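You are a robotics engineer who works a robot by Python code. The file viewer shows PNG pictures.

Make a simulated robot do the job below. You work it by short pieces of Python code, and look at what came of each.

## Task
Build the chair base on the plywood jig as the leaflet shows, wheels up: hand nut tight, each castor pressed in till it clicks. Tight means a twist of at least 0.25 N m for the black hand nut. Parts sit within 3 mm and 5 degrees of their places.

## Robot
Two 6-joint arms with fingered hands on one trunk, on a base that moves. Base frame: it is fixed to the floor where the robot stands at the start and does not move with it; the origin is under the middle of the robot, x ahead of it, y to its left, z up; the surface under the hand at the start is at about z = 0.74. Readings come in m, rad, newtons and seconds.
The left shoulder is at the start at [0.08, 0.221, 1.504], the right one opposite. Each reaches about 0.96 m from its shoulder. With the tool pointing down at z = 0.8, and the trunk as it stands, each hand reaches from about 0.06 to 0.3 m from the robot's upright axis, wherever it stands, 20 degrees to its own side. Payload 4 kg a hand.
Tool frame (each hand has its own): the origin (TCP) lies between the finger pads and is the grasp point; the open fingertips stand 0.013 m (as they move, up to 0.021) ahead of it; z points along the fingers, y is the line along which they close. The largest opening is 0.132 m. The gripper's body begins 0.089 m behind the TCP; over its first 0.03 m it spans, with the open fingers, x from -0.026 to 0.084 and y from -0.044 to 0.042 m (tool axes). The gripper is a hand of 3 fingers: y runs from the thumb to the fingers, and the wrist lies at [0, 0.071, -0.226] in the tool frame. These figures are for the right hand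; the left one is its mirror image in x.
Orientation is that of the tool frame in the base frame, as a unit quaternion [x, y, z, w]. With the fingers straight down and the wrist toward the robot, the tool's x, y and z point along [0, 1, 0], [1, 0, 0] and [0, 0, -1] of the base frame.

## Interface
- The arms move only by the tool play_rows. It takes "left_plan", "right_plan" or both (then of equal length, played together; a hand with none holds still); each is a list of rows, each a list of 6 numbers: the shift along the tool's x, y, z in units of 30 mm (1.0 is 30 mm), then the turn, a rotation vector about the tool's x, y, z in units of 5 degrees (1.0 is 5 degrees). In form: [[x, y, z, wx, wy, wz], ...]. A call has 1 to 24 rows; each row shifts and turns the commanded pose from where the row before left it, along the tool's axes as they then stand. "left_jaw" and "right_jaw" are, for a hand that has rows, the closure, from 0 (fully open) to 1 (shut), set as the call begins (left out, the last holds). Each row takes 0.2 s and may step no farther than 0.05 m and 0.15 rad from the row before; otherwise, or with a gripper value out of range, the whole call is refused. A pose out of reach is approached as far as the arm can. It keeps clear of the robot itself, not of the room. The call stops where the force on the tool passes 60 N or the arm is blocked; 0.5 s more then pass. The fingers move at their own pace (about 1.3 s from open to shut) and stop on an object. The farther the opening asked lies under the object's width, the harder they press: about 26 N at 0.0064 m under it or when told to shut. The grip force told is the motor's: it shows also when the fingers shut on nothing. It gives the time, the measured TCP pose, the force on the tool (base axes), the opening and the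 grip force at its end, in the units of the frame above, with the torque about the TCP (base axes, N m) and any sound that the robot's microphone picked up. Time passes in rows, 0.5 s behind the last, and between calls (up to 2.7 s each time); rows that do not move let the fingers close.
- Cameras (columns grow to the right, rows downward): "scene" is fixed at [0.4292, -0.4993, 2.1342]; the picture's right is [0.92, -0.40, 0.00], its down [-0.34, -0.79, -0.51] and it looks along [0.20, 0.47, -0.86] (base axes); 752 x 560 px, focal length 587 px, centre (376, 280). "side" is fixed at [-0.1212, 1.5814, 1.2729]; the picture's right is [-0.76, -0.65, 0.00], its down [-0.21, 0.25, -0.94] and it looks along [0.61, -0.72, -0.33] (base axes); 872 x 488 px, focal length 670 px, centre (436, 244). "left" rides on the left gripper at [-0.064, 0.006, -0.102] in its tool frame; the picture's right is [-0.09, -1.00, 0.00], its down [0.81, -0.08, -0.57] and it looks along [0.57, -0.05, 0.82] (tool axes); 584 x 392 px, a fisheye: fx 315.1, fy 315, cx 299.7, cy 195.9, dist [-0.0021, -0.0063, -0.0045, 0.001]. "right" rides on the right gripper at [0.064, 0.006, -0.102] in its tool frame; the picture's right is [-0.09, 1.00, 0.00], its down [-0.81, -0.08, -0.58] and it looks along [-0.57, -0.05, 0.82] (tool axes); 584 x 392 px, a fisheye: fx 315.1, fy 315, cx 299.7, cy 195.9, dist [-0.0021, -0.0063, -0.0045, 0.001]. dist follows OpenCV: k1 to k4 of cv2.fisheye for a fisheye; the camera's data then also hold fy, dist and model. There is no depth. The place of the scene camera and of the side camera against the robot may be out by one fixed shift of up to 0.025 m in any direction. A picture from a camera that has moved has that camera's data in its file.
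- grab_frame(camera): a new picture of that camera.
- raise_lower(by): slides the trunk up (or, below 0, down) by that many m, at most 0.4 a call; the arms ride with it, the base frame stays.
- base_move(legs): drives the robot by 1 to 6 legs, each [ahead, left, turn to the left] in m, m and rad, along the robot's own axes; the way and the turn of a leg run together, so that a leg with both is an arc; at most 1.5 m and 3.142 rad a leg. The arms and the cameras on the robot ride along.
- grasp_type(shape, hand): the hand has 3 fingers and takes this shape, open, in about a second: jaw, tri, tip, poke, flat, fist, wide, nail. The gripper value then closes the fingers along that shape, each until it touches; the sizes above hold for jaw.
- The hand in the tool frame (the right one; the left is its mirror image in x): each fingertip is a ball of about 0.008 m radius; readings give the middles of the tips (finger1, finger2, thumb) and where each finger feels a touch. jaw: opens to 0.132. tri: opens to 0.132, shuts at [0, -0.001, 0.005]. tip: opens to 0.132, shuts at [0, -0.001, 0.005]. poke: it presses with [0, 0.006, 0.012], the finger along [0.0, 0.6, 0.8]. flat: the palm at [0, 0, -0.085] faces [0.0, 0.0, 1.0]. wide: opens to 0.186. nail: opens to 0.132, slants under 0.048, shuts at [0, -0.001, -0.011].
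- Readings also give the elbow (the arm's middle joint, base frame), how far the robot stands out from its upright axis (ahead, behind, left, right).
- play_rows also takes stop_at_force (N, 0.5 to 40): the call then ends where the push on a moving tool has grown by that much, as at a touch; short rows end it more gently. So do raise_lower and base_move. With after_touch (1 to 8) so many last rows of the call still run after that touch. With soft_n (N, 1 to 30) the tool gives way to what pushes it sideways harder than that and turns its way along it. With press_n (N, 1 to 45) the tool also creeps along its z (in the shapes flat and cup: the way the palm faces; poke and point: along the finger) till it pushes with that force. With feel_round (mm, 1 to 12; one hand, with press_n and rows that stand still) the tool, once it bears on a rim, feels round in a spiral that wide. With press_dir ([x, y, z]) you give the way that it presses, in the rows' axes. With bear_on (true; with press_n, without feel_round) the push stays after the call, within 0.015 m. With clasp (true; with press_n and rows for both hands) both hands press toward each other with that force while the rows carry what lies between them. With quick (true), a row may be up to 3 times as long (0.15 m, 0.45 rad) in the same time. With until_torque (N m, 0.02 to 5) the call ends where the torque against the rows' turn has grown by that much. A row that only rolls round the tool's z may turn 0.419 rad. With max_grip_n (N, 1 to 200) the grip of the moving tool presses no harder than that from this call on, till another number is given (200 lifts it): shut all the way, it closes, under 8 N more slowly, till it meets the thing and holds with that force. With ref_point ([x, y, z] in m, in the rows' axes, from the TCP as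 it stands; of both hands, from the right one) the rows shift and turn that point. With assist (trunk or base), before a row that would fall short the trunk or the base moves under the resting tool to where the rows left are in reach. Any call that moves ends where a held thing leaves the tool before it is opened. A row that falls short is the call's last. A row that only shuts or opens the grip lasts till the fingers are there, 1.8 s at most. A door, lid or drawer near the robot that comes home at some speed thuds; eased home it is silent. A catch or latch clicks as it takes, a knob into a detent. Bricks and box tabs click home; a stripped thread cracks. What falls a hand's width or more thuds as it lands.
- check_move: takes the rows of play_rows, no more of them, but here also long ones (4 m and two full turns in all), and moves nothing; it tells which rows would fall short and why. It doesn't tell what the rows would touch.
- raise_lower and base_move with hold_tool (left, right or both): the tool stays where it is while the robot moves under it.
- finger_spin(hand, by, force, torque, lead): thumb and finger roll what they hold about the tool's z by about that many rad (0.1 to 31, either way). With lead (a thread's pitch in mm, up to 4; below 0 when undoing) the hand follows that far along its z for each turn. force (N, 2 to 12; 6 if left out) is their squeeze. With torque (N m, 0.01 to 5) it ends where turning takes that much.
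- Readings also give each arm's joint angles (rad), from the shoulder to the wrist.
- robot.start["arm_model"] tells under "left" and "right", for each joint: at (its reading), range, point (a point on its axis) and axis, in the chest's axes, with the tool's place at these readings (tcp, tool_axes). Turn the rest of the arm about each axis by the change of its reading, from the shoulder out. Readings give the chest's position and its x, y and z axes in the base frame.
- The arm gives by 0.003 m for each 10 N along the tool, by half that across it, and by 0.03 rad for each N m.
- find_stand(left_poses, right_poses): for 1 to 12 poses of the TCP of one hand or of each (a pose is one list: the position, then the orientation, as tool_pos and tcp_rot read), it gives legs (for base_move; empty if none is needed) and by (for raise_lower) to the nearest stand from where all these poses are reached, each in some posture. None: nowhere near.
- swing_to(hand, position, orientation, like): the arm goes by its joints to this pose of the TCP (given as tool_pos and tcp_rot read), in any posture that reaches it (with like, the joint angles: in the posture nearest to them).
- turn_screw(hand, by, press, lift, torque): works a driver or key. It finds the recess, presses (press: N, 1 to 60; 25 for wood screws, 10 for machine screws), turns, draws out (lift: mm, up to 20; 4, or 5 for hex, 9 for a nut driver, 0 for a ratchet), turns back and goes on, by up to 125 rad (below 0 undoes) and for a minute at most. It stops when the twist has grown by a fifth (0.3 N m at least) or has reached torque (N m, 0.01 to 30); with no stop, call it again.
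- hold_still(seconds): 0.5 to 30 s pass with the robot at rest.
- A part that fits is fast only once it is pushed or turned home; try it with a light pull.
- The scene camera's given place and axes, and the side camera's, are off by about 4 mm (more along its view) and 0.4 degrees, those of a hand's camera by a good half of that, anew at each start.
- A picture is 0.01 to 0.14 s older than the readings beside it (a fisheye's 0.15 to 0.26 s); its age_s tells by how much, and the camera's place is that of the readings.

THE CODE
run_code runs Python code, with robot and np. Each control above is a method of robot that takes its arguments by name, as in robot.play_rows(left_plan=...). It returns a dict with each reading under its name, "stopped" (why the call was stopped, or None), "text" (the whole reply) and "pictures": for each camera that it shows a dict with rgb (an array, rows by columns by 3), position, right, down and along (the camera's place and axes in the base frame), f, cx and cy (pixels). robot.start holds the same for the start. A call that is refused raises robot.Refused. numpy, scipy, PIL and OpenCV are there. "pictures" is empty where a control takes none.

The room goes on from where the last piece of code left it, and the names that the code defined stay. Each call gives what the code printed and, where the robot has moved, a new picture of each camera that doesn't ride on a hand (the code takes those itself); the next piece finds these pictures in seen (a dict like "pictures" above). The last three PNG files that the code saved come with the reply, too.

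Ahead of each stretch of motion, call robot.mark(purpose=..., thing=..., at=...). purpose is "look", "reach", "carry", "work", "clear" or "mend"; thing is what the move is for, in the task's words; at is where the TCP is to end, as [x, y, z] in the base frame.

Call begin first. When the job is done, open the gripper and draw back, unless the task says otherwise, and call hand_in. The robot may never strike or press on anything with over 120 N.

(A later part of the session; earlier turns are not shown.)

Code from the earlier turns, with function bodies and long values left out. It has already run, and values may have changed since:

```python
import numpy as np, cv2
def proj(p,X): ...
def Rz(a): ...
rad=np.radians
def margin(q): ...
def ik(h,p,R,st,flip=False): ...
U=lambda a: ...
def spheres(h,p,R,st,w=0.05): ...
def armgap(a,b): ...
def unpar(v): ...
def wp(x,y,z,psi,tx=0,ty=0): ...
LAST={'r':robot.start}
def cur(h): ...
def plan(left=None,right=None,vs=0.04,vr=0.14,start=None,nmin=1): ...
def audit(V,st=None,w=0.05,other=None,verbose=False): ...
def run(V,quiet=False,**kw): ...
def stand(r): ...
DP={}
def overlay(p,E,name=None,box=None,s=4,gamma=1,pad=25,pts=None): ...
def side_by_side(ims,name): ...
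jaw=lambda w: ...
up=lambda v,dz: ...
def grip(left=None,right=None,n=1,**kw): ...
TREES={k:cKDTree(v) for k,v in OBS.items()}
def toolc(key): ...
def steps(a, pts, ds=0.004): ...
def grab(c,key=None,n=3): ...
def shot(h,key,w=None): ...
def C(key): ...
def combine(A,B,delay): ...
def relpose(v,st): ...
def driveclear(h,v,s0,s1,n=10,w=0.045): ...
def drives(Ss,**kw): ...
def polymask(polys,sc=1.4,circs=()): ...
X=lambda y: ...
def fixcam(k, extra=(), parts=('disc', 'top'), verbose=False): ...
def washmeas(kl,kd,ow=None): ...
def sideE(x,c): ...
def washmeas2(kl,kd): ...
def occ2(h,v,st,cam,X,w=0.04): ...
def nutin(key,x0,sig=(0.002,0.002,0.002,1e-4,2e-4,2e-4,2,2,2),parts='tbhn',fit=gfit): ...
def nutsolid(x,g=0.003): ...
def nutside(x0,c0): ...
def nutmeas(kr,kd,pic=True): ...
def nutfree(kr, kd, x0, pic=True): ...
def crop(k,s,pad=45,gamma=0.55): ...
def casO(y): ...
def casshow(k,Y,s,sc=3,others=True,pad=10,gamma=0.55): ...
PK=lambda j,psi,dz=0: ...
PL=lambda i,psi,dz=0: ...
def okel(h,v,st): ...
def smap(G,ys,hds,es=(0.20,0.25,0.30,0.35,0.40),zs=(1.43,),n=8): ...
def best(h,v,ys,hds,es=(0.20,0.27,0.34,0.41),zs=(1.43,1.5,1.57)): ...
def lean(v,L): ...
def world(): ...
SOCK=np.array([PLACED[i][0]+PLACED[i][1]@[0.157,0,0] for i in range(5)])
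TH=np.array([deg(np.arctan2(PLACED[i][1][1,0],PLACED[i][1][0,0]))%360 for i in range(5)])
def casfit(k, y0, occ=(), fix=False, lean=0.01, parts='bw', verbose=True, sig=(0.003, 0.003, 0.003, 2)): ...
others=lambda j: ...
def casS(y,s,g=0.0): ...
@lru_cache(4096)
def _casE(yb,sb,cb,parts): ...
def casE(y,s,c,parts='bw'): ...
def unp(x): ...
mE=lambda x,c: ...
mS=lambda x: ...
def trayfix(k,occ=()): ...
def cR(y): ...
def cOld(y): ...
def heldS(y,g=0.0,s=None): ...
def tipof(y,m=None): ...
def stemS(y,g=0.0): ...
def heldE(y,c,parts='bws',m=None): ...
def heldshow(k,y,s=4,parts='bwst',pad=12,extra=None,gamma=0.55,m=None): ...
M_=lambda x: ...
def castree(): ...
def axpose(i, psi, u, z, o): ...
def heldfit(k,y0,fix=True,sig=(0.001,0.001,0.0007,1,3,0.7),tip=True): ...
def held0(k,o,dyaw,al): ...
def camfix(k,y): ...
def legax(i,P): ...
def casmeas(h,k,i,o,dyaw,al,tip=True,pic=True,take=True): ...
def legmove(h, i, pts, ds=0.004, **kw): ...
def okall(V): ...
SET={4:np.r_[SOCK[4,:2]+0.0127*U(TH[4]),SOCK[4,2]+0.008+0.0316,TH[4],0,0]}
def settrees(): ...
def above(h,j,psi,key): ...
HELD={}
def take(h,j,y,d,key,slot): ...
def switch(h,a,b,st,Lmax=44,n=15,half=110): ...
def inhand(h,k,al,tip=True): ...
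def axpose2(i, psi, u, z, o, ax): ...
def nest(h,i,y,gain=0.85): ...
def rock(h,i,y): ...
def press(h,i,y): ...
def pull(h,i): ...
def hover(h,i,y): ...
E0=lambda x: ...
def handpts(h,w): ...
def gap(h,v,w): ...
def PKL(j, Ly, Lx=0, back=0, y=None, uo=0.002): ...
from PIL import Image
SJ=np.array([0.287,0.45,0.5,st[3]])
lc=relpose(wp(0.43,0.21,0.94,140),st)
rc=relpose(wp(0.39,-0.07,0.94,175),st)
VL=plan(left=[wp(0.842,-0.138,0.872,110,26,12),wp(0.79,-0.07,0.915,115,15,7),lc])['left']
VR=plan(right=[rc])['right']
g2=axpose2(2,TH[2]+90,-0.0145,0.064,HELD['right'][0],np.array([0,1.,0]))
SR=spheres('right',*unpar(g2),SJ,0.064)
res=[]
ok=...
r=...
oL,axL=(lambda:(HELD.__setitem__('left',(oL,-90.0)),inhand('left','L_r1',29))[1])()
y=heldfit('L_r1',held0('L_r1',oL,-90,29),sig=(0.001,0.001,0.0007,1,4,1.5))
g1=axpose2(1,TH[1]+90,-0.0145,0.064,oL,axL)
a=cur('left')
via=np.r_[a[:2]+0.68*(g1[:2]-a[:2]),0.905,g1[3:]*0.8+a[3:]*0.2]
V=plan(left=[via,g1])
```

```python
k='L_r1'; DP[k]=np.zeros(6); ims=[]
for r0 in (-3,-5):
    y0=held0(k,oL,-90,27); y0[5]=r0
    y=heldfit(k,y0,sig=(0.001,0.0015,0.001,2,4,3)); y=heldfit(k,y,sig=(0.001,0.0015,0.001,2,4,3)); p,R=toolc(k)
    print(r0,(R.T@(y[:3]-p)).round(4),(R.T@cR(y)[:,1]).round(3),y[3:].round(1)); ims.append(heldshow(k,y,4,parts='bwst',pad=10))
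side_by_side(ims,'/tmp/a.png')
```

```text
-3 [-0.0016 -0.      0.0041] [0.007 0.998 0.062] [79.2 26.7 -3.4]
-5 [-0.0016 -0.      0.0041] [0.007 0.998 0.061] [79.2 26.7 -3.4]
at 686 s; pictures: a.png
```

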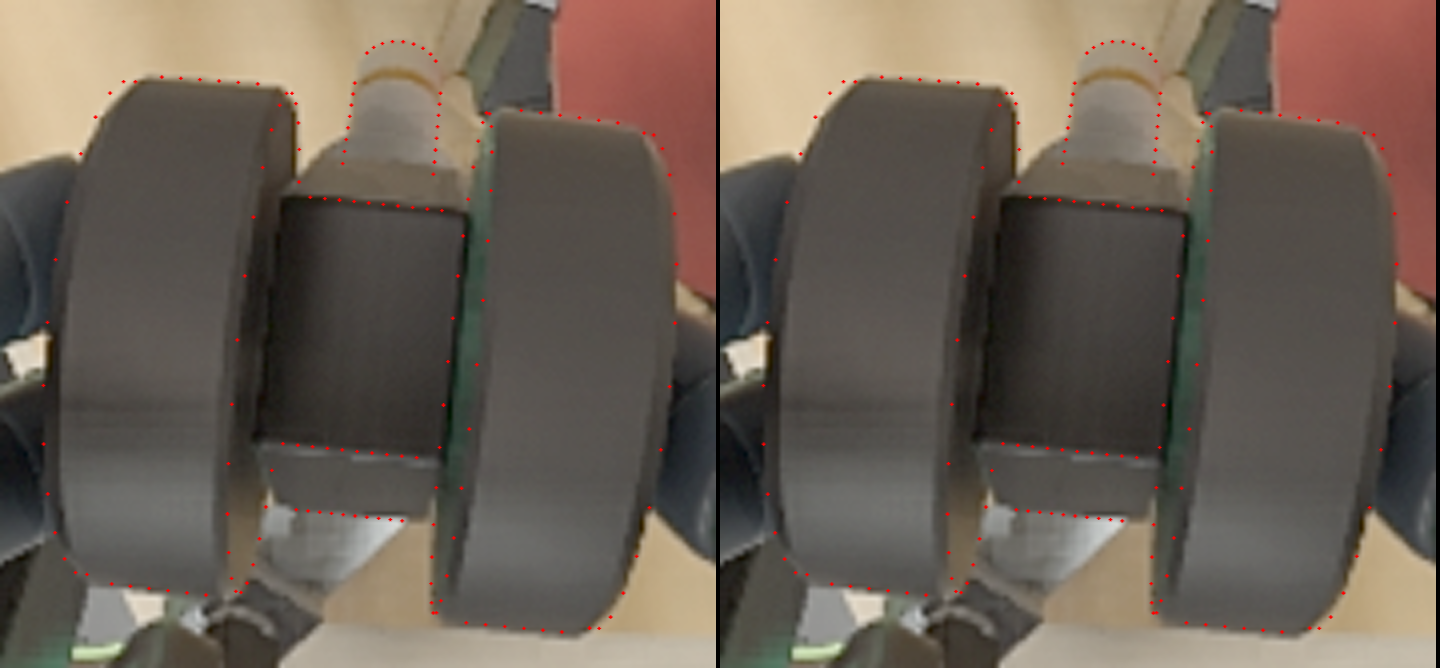

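```python
oL=R.T@(y[:3]-p); axL=R.T@cR(y)[:,1]; HELD['left']=(oL,-89.6)
g1=axpose2(1,TH[1]+90,-0.0145,0.064,oL,axL); g1[:3]-=0.6*np.array([-0.0017,0.0033,-0.0014]); a=cur('left'); print(g1)
via=np.r_[a[:2]+0.68*(g1[:2]-a[:2]),0.905,g1[3:]*0.8+a[3:]*0.2]
V=plan(left=[via,g1]); audit(V,w=0.046)
r=run(V)
y=casmeas('left','L_r2',1,oL,-90,27)
```

```text
[  0.6825   1.004    0.8674 170.1875  -3.471    0.5881]
left: 8 rows, joint margin 0.36 (row 0, joint 2), max step 0.15, clear 0.080 set (row 3), end q [ 0.23  0.34  1.38  0.5  -1.32  2.21]
   arm gap 0.180 (row 0)
left [  0.6818   1.007    0.8669 170.0956  -3.1286   0.5152] F [-0.1, -0.1, -0.2] T [0.01, 0.02, 0.01] w 0.0454 g 26.0
  stand [0.2859 0.4479 0.5049 1.4311] t 688.2 ["left joints allow a turn about the tool's z of: [1.396, -0.698]", 'left_touch: [[-0.0123, 0.0251, 0.0048], [0.0124, 0.0248, 0.005], [-0.0004, -0.0246, 0.0035]]']
multi [0. 0. 0. 0. 0. 0.] sd [3. 3. 3.] {'L_r2': [-0.8, -0.3, 0.3]} [('L_r2', 0, 431, 0.33)]
axle (u,v,z mm) [-13.5   0.6  64.2] tip [ 0.6  0.3 11.7] swing 28.5 roll -0.3 yaw-leg -0.3 axle in tool [-0.0016 -0.0002  0.0042]
at 688 s; pictures: scene, side, a.png
```

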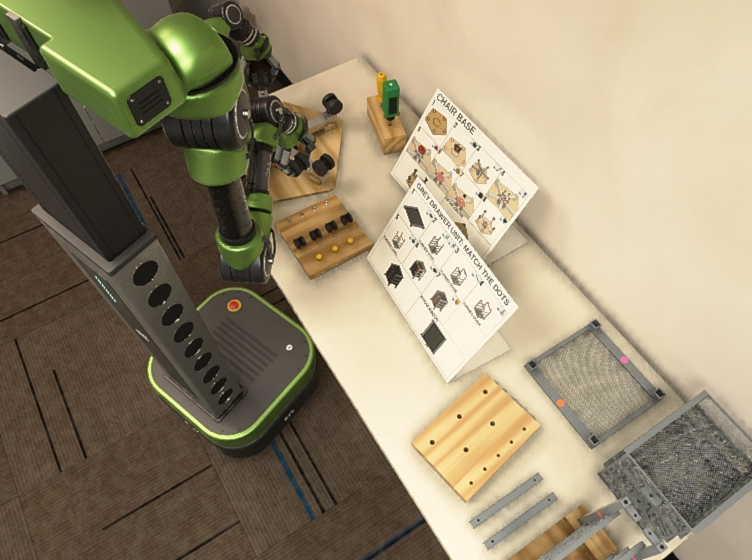

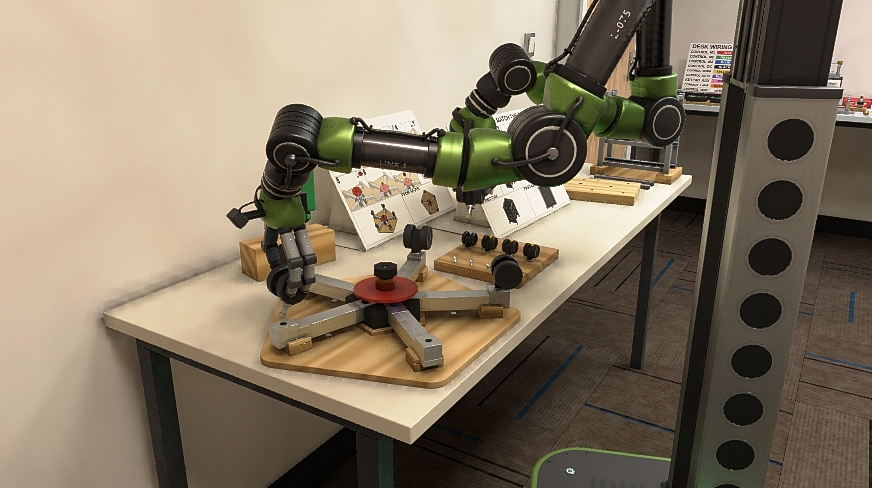

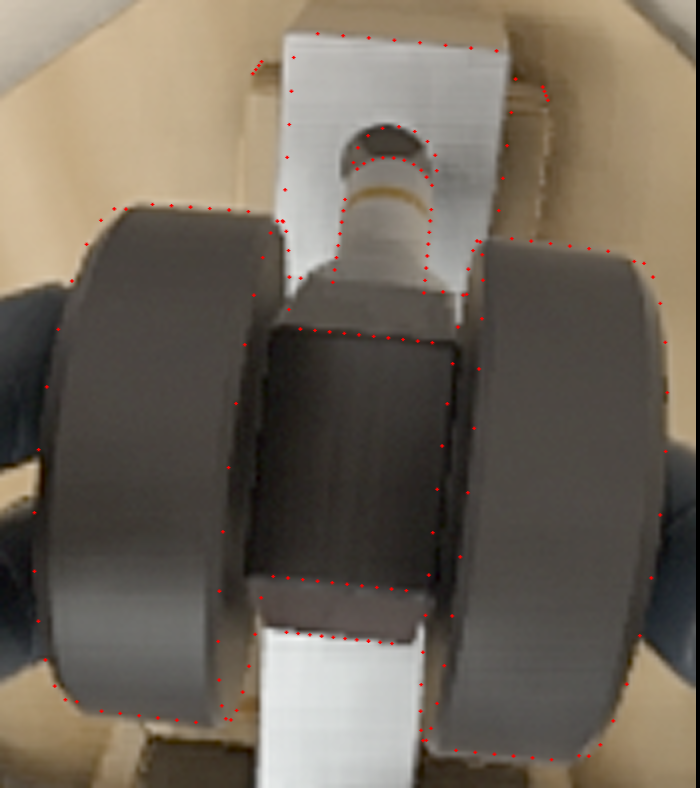

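```python
r=nest('left',1,y,gain=0.3)
y=casmeas('left','L_r3',1,oL,-90,y[4]-2,tip=False)
```

```text
STOPPED: stopped in row 8 (left hand): the force on the tool changed by as much as was asked; the commanded pose now lies on the row's line, as far along as the tool got
left [  0.6834   1.0065   0.8566 170.5805  -3.2934   0.5154] F [-0.7, 0.2, 0.5] T [0.01, 0.01, 0.0] w 0.0454 g 25.9
  stand [0.2859 0.4481 0.505  1.4311] t 690.3 ["left joints allow a turn about the tool's z of: [1.571, -0.698]", "stopped in row 8 (left hand): the force on the tool changed by as much as was asked; the commanded pose now lies on the row's line, as far along as the tool got", 'left_touch: [[-0.0123, 0.0253, 0.0048], [0.0119, 0.0248, 0.0053], [-0.0004, -0.025, 0.0042]]']
multi [0. 0. 0. 0. 0. 0.] sd [3. 3. 3.] {'L_r3': [-0.2, -0.1, 0.2]} [('L_r3', 0, 449, 0.35)]
axle (u,v,z mm) [-13.9  -1.2  53.5] tip [ 1.4 -0.9  1.4] swing 29.8 roll 0.3 yaw-leg -0.1 axle in tool [-0.0014 -0.0001  0.0043]
at 690 s; pictures: scene, side, a.png
```

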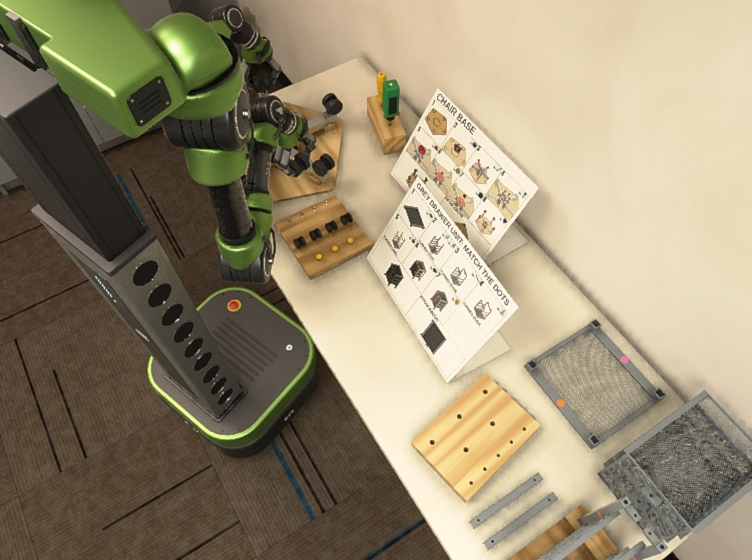

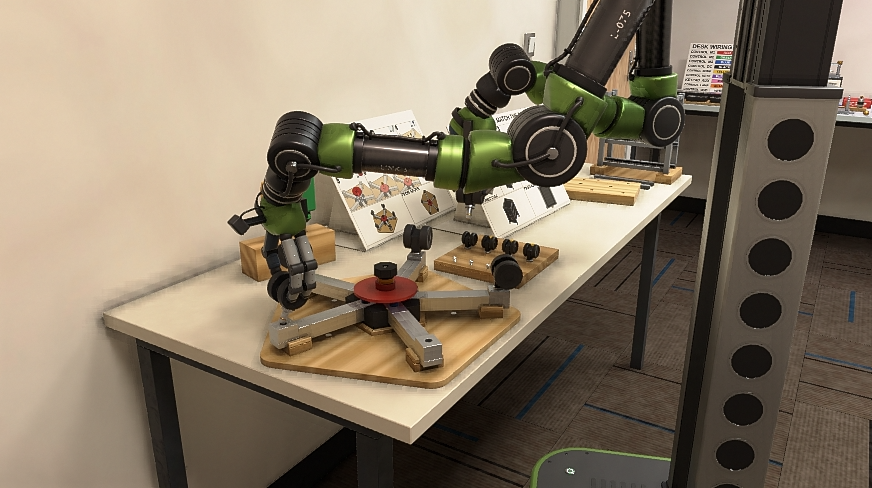

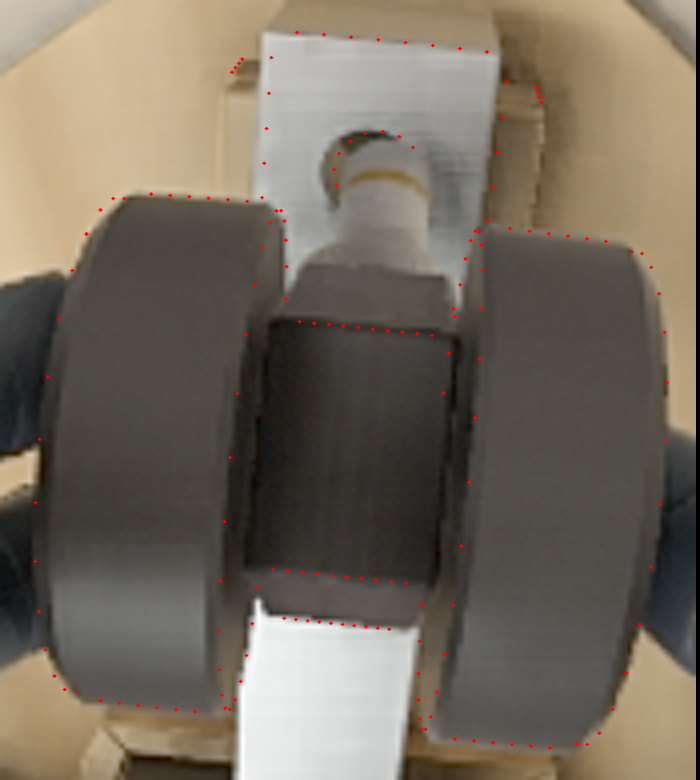

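```python
y=casmeas('left','L_r3',1,oL,-90,29,tip=True,take=False)
k='L_r3'; pc=C(k)
t=np.linspace(0,2*np.pi,40,endpoint=False); ims=[]
for dv in (0.0,0.0009):
    ring=np.c_[SOCK[1,0]+0.006*np.cos(t)+dv*U(TH[1]+90)[0],SOCK[1,1]+0.006*np.sin(t)+dv*U(TH[1]+90)[1],np.full(40,SOCK[1,2]+0.008)]
    ims.append(overlay(pc,np.c_[ring,np.zeros((40,3))],None,s=12,pad=14,gamma=0.8))
side_by_side(ims,'/tmp/b.png')
```

```text
multi [0. 0. 0. 0. 0. 0.] sd [3. 3. 3.] {'L_r3': [-0.2, -0.1, 0.2]} [('L_r3', 0, 449, 0.35)]
axle (u,v,z mm) [-14.   -1.2  53.4] tip [ 1.6 -1.2  1.3] swing 30.2 roll -0.0 yaw-leg -0.0 axle in tool [-0.0012 -0.0002  0.0044]
at 690 s; pictures: a.png, b.png
```

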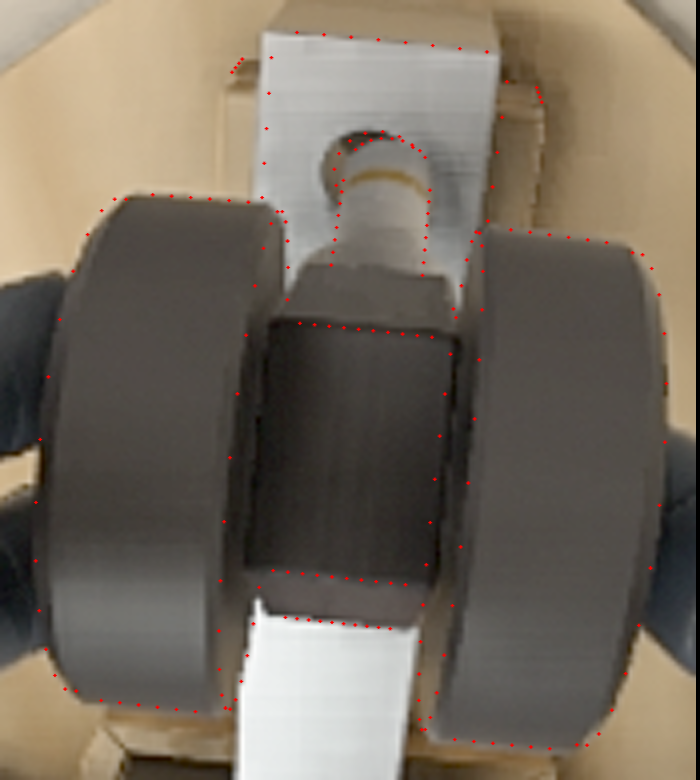

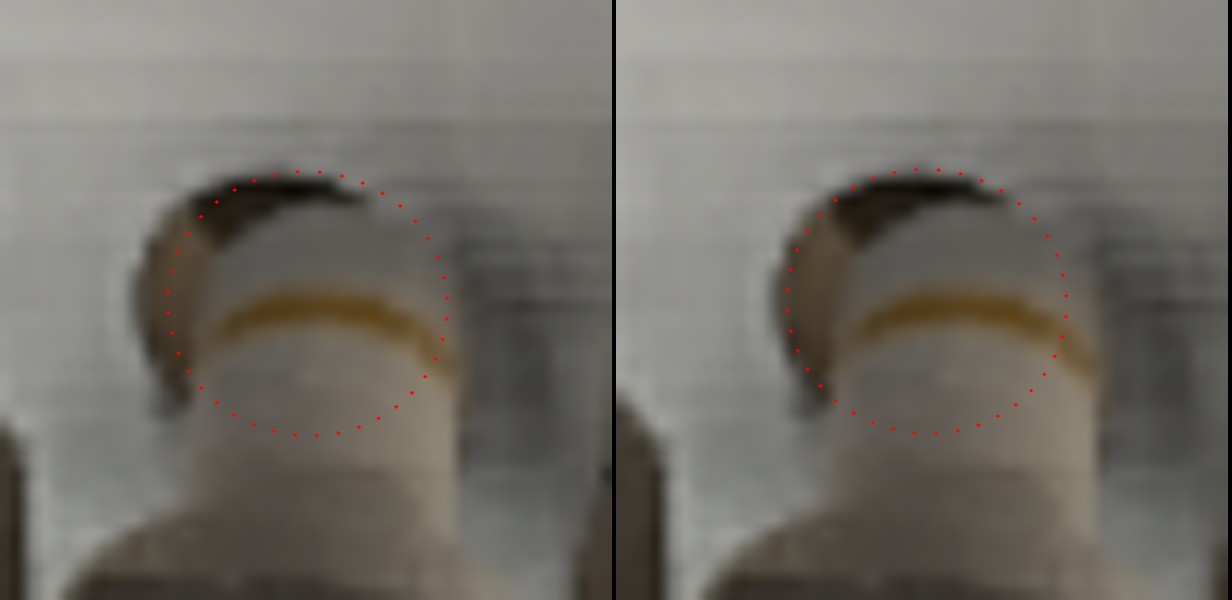

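```python
SOCK[1,:2]+=0.0011*U(TH[1]+90)
a=cur('left'); R=Rz(rad(TH[1])); W=[a+np.r_[R@np.array(q)*1e-3,0,0,0] for q in ([-0.5,2.1,0.2],[-0.3,2.1,-1.8],[1.0,2.1,-4.2])]
r=run({'left':steps(a,W,0.0018)},stop_at_force=3)
y=casmeas('left','L_r4',1,oL,-90,27,tip=False)
```

```text
left [  0.6817   1.0061   0.8527 170.5805  -3.206    0.5896] F [-1.0, 0.9, -1.0] T [-0.02, 0.01, 0.03] w 0.0454 g 26.4
  stand [0.2859 0.448  0.505  1.4311] t 691.9 ["left joints allow a turn about the tool's z of: [1.571, -0.698]", 'left_touch: [[-0.0123, 0.0239, 0.0057], [0.0128, 0.0248, 0.0054], [-0.0001, -0.0249, 0.004]]']
multi [0. 0. 0. 0. 0. 0.] sd [3. 3. 3.] {'L_r4': [-0.5, -1.5, 1.1]} [('L_r4', 0, 450, 0.34)]
axle (u,v,z mm) [-15.5  -0.3  51.4] tip [ 0.4 -0.6 -0.5] swing 30.6 roll -0.3 yaw-leg 0.2 axle in tool [-0.0014 -0.0003  0.0043]
at 692 s; pictures: scene, side, a.png
```

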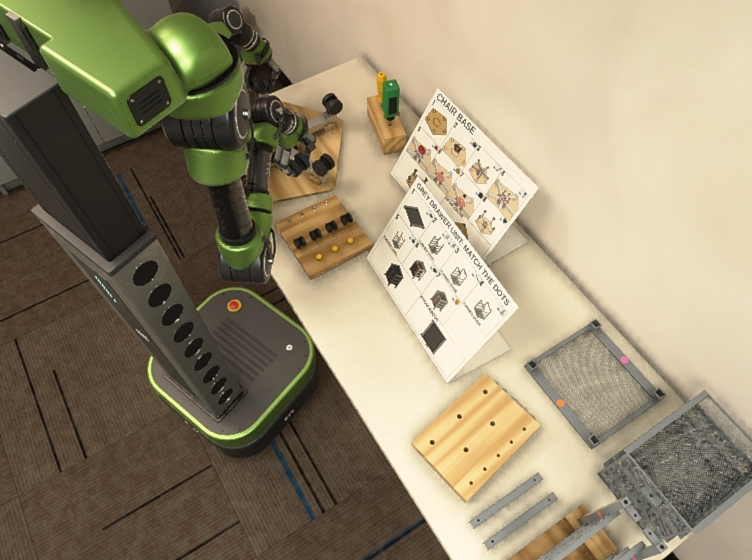

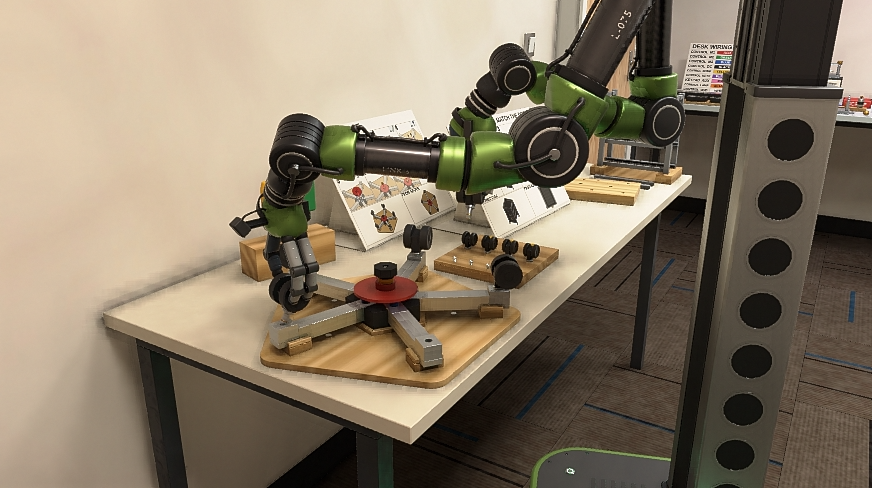

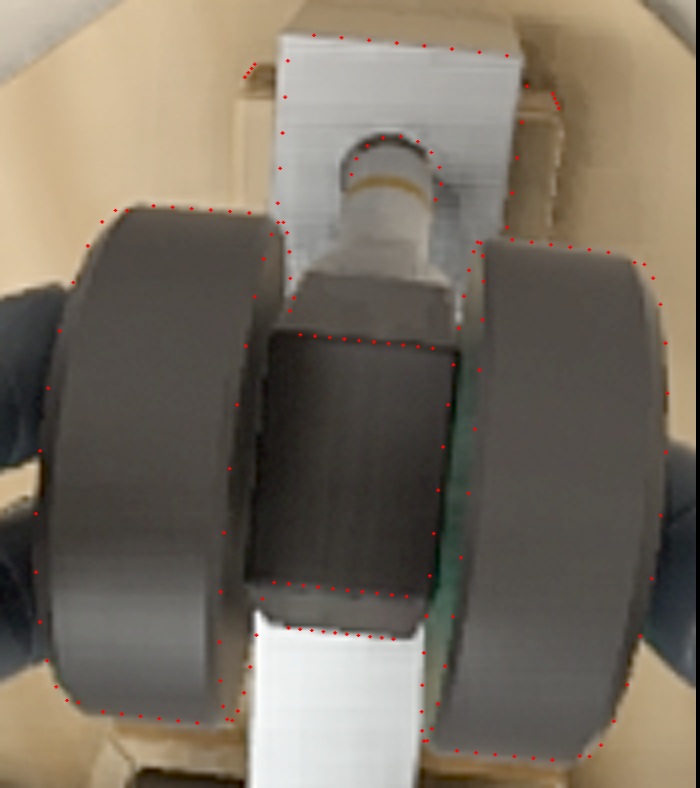

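```python
r=rock('left',1,y)
y=casmeas('left','L_r5',1,oL,-90,0.5,tip=False)
```

```text
left [  0.6847   1.0336   0.8475 170.5805  -3.2193   0.428 ] F [-0.6, -0.1, -1.2] T [-0.02, 0.03, -0.01] w 0.0455 g 26.4
  stand [0.286  0.4482 0.5049 1.431 ] t 694.3 ["left joints allow a turn about the tool's z of: [1.571, -0.698]", 'left_touch: [[-0.0113, 0.0241, 0.0038], [0.011, 0.024, 0.005], [0.0, -0.0255, 0.0033]]']
multi [0. 0. 0. 0. 0. 0.] sd [3. 3. 3.] {'L_r5': [-0.8, -1.3, -1.0]} [('L_r5', 0, 421, 0.33)]
axle (u,v,z mm) [11.5  0.1 43.1] tip [  0.1  -0.1 -10. ] swing 1.4 roll -0.2 yaw-leg 0.2 axle in tool [-0.0012 -0.0004  0.0042]
at 694 s; pictures: scene, side, a.png
```

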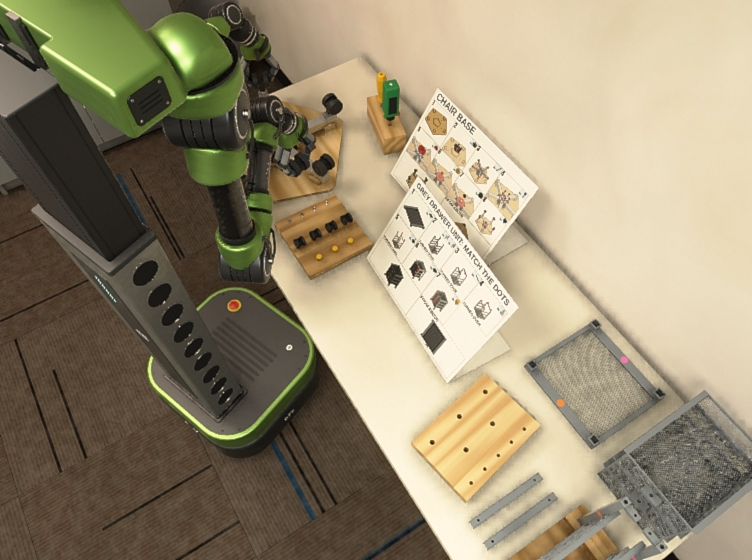

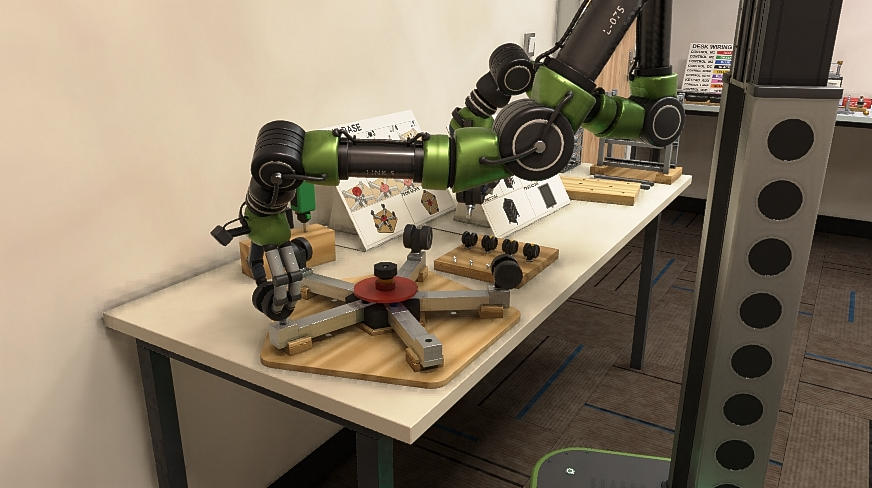

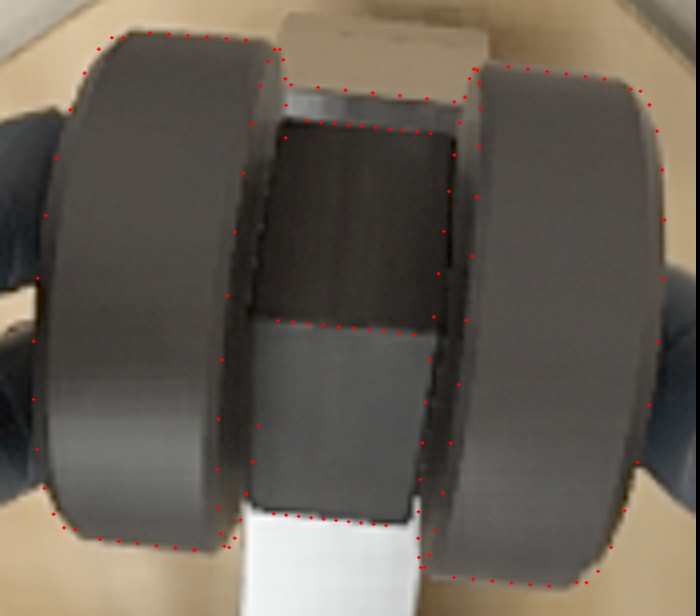

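```python
r,snap=press('left',1,y)
y=casmeas('left','L_r6',1,oL,-90,0.2,tip=False)
if snap:
    r=pull('left',1); y=casmeas('left','L_r7',1,oL,-90,0.2,tip=False)
```

```text
left [  0.6854   1.0336   0.836  170.5064  -3.0417   0.5778] F [-3.7, -3.5, 10.3] T [-0.05, 0.06, 0.0] w 0.0461 g 25.6
  stand [0.2838 0.4439 0.5048 1.4305] t 696.4 ["left joints allow a turn about the tool's z of: [1.396, -0.698]", 'heard: snap', 'left_touch: [[-0.0123, 0.0258, 0.0036], [0.0128, 0.0267, 0.0043], [-0.0006, -0.0247, 0.0027]]']
heard ['heard: snap']
multi [0. 0. 0. 0. 0. 0.] sd [3. 3. 3.] {'L_r6': [0.2, -0.4, -1.7]} [('L_r6', 0, 403, 0.34)]
axle (u,v,z mm) [13.2 -0.6 31.7] tip [ -1.7  -0.2 -20.5] swing -2.4 roll 0.4 yaw-leg -0.2 axle in tool [-0.0012 -0.0001  0.0037]
left [  0.685    1.0341   0.8353 170.5064  -3.1426   0.3423] F [1.2, -2.0, -3.9] T [-0.03, -0.04, -0.03] w 0.0462 g 25.7
  stand [0.2875 0.4476 0.5048 1.4304] t 697.5 ["left joints allow a turn about the tool's z of: [1.396, -0.698]", 'left_touch: [[-0.0122, 0.025, 0.0036], [0.0114, 0.0253, 0.0052], [0.0, -0.0247, 0.0024]]']
pull 3.9 N, hand rose -0.7 mm
multi [0. 0. 0. 0. 0. 0.] sd [3. 3. 3.] {'L_r7': [-0.2, -1.8, -1.3]} [('L_r7', 0, 411, 0.31)]
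axle (u,v,z mm) [12.2 -0.1 32.1] tip [ -0.3   0.  -20.8] swing 0.2 roll 0.1 yaw-leg -0.1 axle in tool [-0.0011  0.      0.0039]
at 697 s; pictures: scene, side, a.png
```

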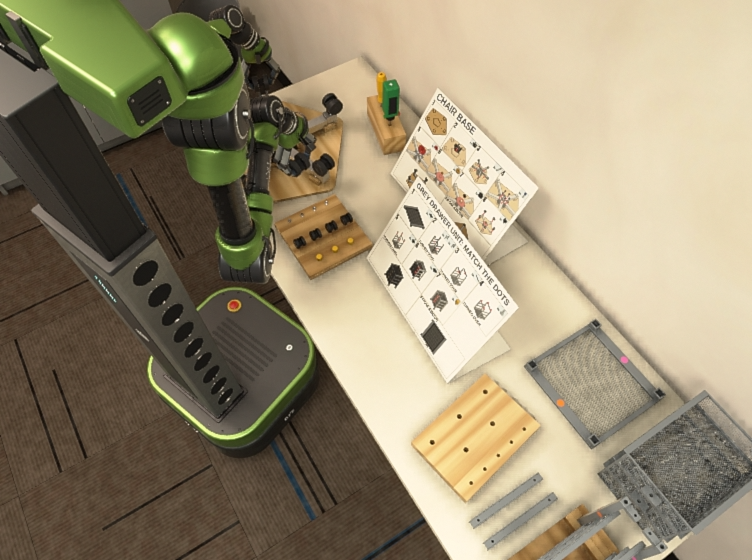

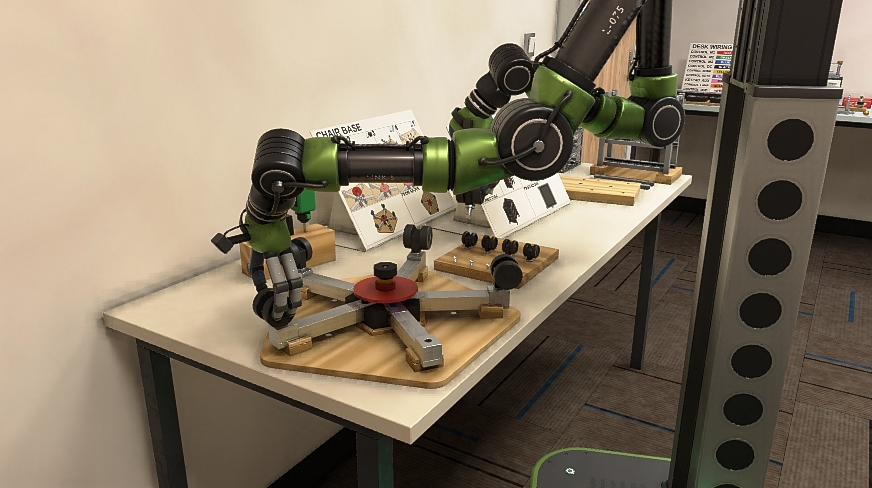

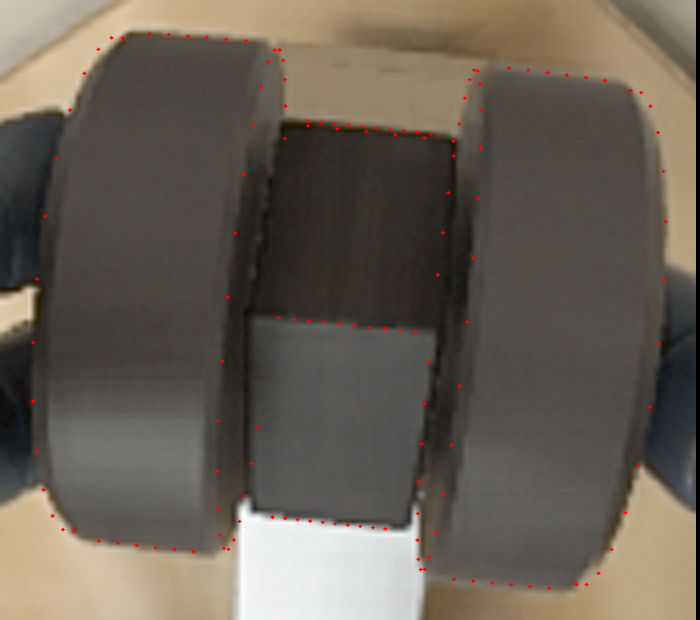

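```python
SET[1]=np.r_[y[:3],y[3],0,0]; settrees()
shot('right','R_r8'); k='R_r8'; ims=[]
for r0 in (-2,2):
    y0=held0(k,HELD['right'][0],-90,29); y0[5]=r0
    yy=heldfit(k,y0,sig=(0.001,0.0015,0.001,2,4,3),tip=False); yy=heldfit(k,yy,sig=(0.001,0.0015,0.001,2,4,3),tip=False); p,R=toolc(k)
    print(r0,(R.T@(yy[:3]-p)).round(4),(R.T@cR(yy)[:,1]).round(3),yy[3:].round(1))
side_by_side([heldshow(k,yy,4,parts='bw',pad=10)],'/tmp/a.png')
oR=R.T@(yy[:3]-p); axR=R.T@cR(yy)[:,1]; camfix(k,yy)
st=stand(LAST['r']); g2=axpose2(2,TH[2]+90,-0.0145,0.064,oR,axR); print(g2)
al=cur('left'); ar=cur('right'); lp=relpose(wp(0.35,0.52,0.94,175),st); print(lp)
VL=plan(left=[up(al,0.025),up(al,0.05)+[-0.006,0.002,0,0,0,0],np.r_[0.6*al[:2]+0.4*lp[:2]+[0,0.015],0.93,0.6*al[3]+0.4*lp[3],0,0],lp])['left']
via=np.r_[ar[:2]+0.72*(g2[:2]-ar[:2]),0.93,g2[3:]*0.75+ar[3:]*0.25]
VR=plan(right=[via,g2])['right']
for dl in (3,5,7):
    print(dl); audit(combine(('left',VL),('right',VR),dl),w=0.064)
print(VL.round(3)); print(VR.round(3))
from scipy.spatial import cKDTree
print([round(float(TREES['set'].query(v[:3]+[0,0,-0.06])[0]),3) for v in VR])
```

```text
-2 [-0.0021 -0.0002  0.0071] [ 0.003  1.    -0.001] [-245.8   27.6   -0.1]
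2 [-0.002  -0.0001  0.007 ] [ 0.007  1.    -0.004] [-245.6   27.5    0. ]
multi [0. 0. 0. 0. 0. 0.] sd [3. 3. 3.] {'R_r8': [-1.3, -0.6, -1.1]} [('R_r8', 0, 333, 0.28)]
[  0.4875   0.9074   0.8692 242.7451   0.0998   0.1953]
[  0.3424   1.072    0.94   203.9205   0.       0.    ]
3
left: 15 rows, joint margin 0.37 (row 12, joint 4), max step 0.13, clear 0.007 set (row 1), end q [ 0.99  0.01  2.02  0.6  -1.64  2.23]
right: 15 rows, joint margin 0.33 (row 0, joint 2), max step 0.16, clear 0.080 set (row 8), end q [-1.08  0.48  1.16 -0.36 -1.03 -2.56]
   arm gap 0.075 (row 15)
5
left: 17 rows, joint margin 0.37 (row 12, joint 4), max step 0.13, clear 0.007 set (row 1), end q [ 0.99  0.01  2.02  0.6  -1.64  2.23]
right: 17 rows, joint margin 0.33 (row 0, joint 2), max step 0.16, clear 0.080 set (row 10), end q [-1.08  0.48  1.16 -0.36 -1.03 -2.56]
   arm gap 0.075 (row 17)
7
left: 19 rows, joint margin 0.37 (row 12, joint 4), max step 0.13, clear 0.007 set (row 1), end q [ 0.99  0.01  2.02  0.6  -1.64  2.23]
right: 19 rows, joint margin 0.33 (row 0, joint 2), max step 0.16, clear 0.080 set (row 12), end q [-1.08  0.48  1.16 -0.36 -1.03 -2.56]
   arm gap 0.075 (row 19)
[[  0.685   1.034   0.835 170.506  -3.143   0.342]
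 [  0.685   1.034   0.849 170.506  -3.143   0.342]
 [  0.682   1.035   0.878 170.506  -3.143   0.342]
 [  0.655   1.043   0.904 172.284  -2.546   0.277]
 [  0.619   1.052   0.917 176.111  -1.4     0.152]
 [  0.581   1.06    0.926 180.311  -0.407   0.044]
 [  0.543   1.065   0.93  184.398   0.      0.   ]
 [  0.504   1.067   0.934 188.288   0.      0.   ]
 [  0.464   1.069   0.936 192.149   0.      0.   ]
 [  0.425   1.071   0.938 195.979   0.      0.   ]
 [  0.386   1.072   0.94  199.779   0.      0.   ]
 [  0.356   1.072   0.94  202.607   0.      0.   ]
 [  0.342   1.072   0.94  203.92    0.      0.   ]]
[[  0.661   0.573   0.94  203.986   0.029   0.254]
 [  0.654   0.585   0.94  205.547   0.032   0.252]
 [  0.641   0.611   0.939 208.86    0.038   0.247]
 [  0.623   0.645   0.939 213.201   0.046   0.24 ]
 [  0.605   0.68    0.938 217.45    0.053   0.234]
 [  0.588   0.714   0.937 221.601   0.061   0.228]
 [  0.57    0.748   0.935 225.647   0.068   0.221]
 [  0.552   0.783   0.933 229.58    0.076   0.215]
 [  0.534   0.817   0.93  233.392   0.083   0.21 ]
 [  0.518   0.849   0.917 236.853   0.089   0.204]
 [  0.503   0.878   0.896 239.802   0.094   0.2  ]
 [  0.492   0.898   0.878 241.823   0.098   0.197]
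 [  0.487   0.907   0.869 242.745   0.1     0.195]]
[0.084, 0.084, 0.086, 0.099, 0.081, 0.077, 0.087, 0.09, 0.099, 0.115, 0.137, 0.156, 0.166]
at 697 s; pictures: a.png
```

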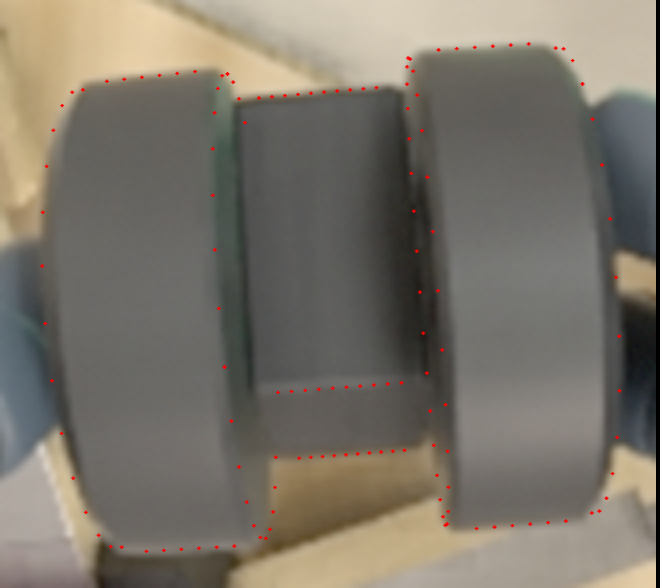

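```python
robot.mark(purpose='clear',thing='castor',at=[float(x) for x in lp[:3]])
r=grip(left=jaw(0.064))
al=cur('left')
VL=plan(left=[up(al,0.028),up(al,0.055)+[-0.004,0.001,0,0,0,0],np.r_[0.6*al[:2]+0.4*lp[:2]+[0,0.015],0.932,0.6*al[3]+0.4*lp[3],0,0],lp])['left']
V=combine(('left',VL),('right',VR),4); ok=okall(V); print(ok); audit(V,w=0.064)
if ok[0] and r['left_gripper_width']>0.06:
    robot.mark(purpose='carry',thing='castor',at=[float(x) for x in g2[:3]])
    r=run(V)
    y=casmeas('right','R_r9',2,oR,-90,28,tip=False)
    shot('left','L_r9'); Image.fromarray(C('L_r9')['rgb'].astype(np.uint8)).resize((1168,784)).save('/tmp/b.png')
```

```text
left [  0.6835   1.035    0.8372 170.6679  -3.0561   0.4121] F [-1.1, -0.4, 0.1] T [0.0, -0.05, -0.01] w 0.0633 g 0.0
  stand [0.287  0.4475 0.505  1.4306] t 698.8 ["left joints allow a turn about the tool's z of: [1.396, -0.698]"]
  tips [[-0.0122, 0.0385, 0.0053], [0.0119, 0.0398, 0.0049], [-0.0002, -0.0414, 0.0048]]
(True, 'every row is in reach')
left: 16 rows, joint margin 0.37 (row 12, joint 4), max step 0.13, clear 0.005 set (row 1), end q [ 0.99  0.01  2.02  0.6  -1.63  2.23]
right: 16 rows, joint margin 0.33 (row 0, joint 2), max step 0.16, clear 0.080 set (row 9), end q [-1.08  0.48  1.16 -0.36 -1.03 -2.56]
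   arm gap 0.075 (row 16)
left [  0.342    1.0732   0.9417 203.8274  -0.1251  -0.192 ] F [-0.3, -0.5, 0.8] T [0.0, -0.01, 0.03] w 0.0641 g 0.1
right [  0.4857   0.9081   0.8643 242.4557   0.0819   0.334 ] F [-0.1, -0.2, -1.0] T [0.03, 0.01, 0.0] w 0.0452 g 25.8
  stand [0.2844 0.4495 0.5049 1.4306] t 703.0 ["left joints allow a turn about the tool's z of: [0.524, -0.698]", "right joints allow a turn about the tool's z of: [1.396, -0.349]", 'right_touch: [[0.0121, 0.0248, 0.005], [-0.0122, 0.0248, 0.0051], [0.0004, -0.0249, 0.0034]]']
multi [0. 0. 0. 0. 0. 0.] sd [3. 3. 3.] {'R_r9': [-0.8, -1.4, 0.1]} [('R_r9', 0, 53, 0.29)]
axle (u,v,z mm) [-13.6   1.3  58.4] tip [1.9 0.7 6.3] swing 30.1 roll -0.6 yaw-leg -0.5 axle in tool [-0.0024 -0.0003  0.0078]
at 703 s; pictures: scene, side, a.png, b.png
```

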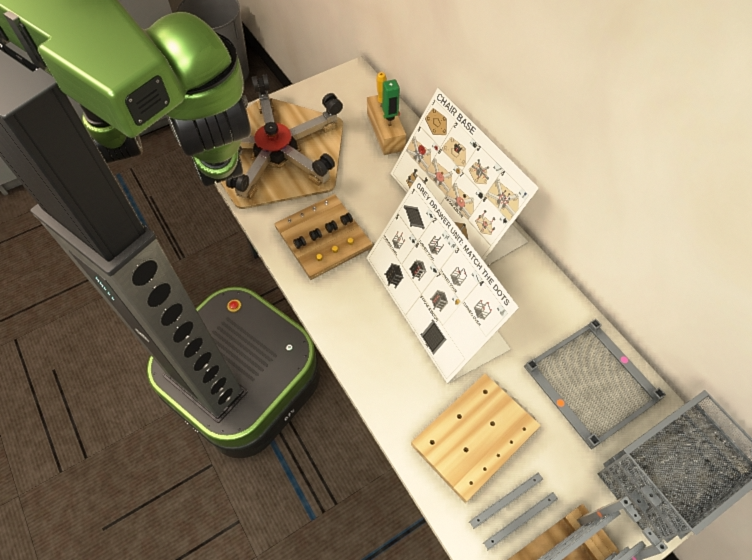

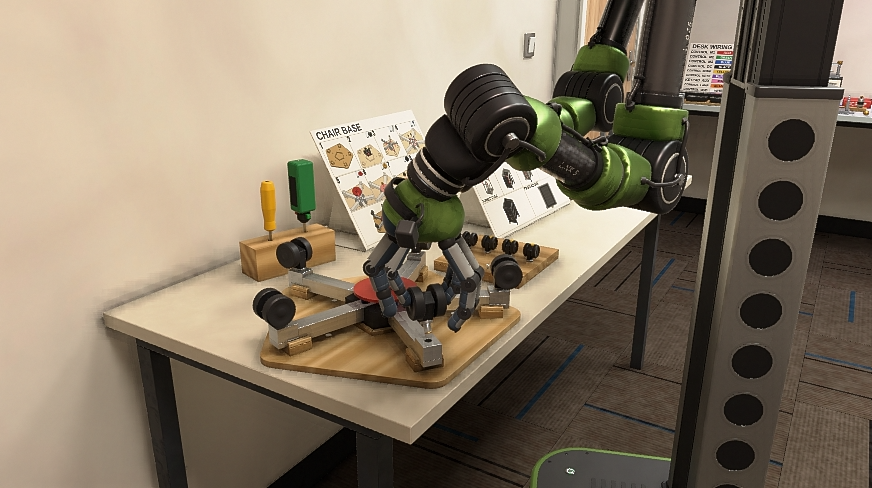

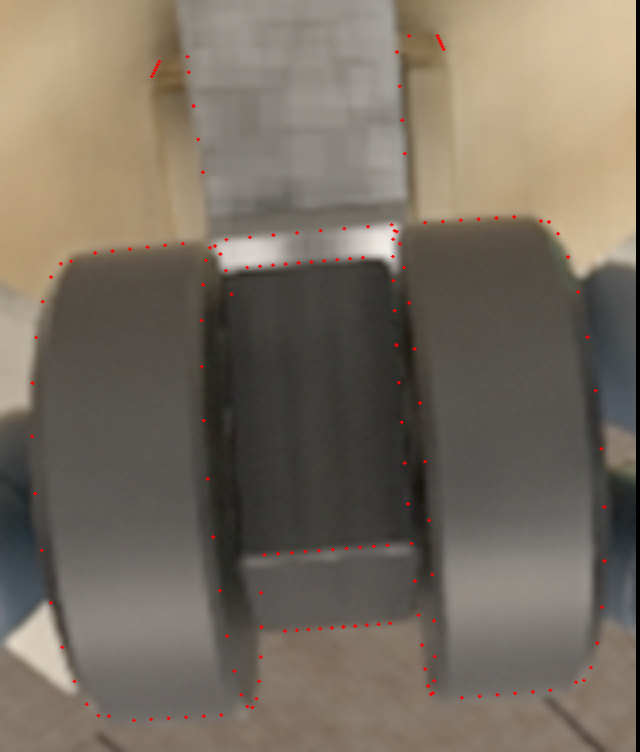

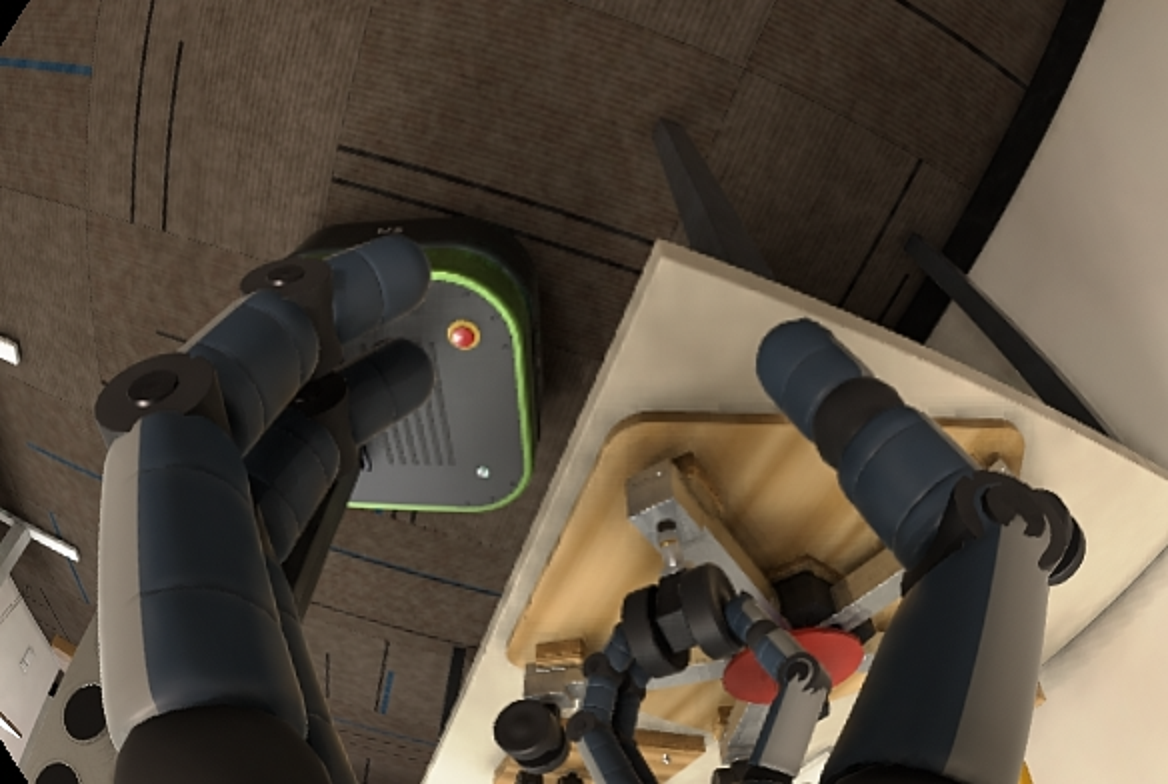

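```python
grab('side','S_r9',n=6)
def zoom(k,P,s=12,half=(28,34),gamma=0.8):
    p=C(k); uv=proj(p,np.atleast_2d(P))[0]; x0,y0=int(uv[0]-half[0]),int(uv[1]-half[1])
    im=np.clip(p['rgb'][y0:y0+2*half[1],x0:x0+2*half[0]].astype(float)/255,0,1)**gamma*255
    return Image.fromarray(im.astype(np.uint8)).resize((2*half[0]*s,2*half[1]*s),Image.BICUBIC)
P=SOCK[2]+[0,0,0.018]
a_,b_=zoom('L_r9',P),zoom('S_r9',P); im=Image.new('RGB',(a_.width*2,a_.height)); im.paste(a_,(0,0)); im.paste(b_,(a_.width,0)); im.save('/tmp/b.png')
```

```text
at 703 s; pictures: b.png
```

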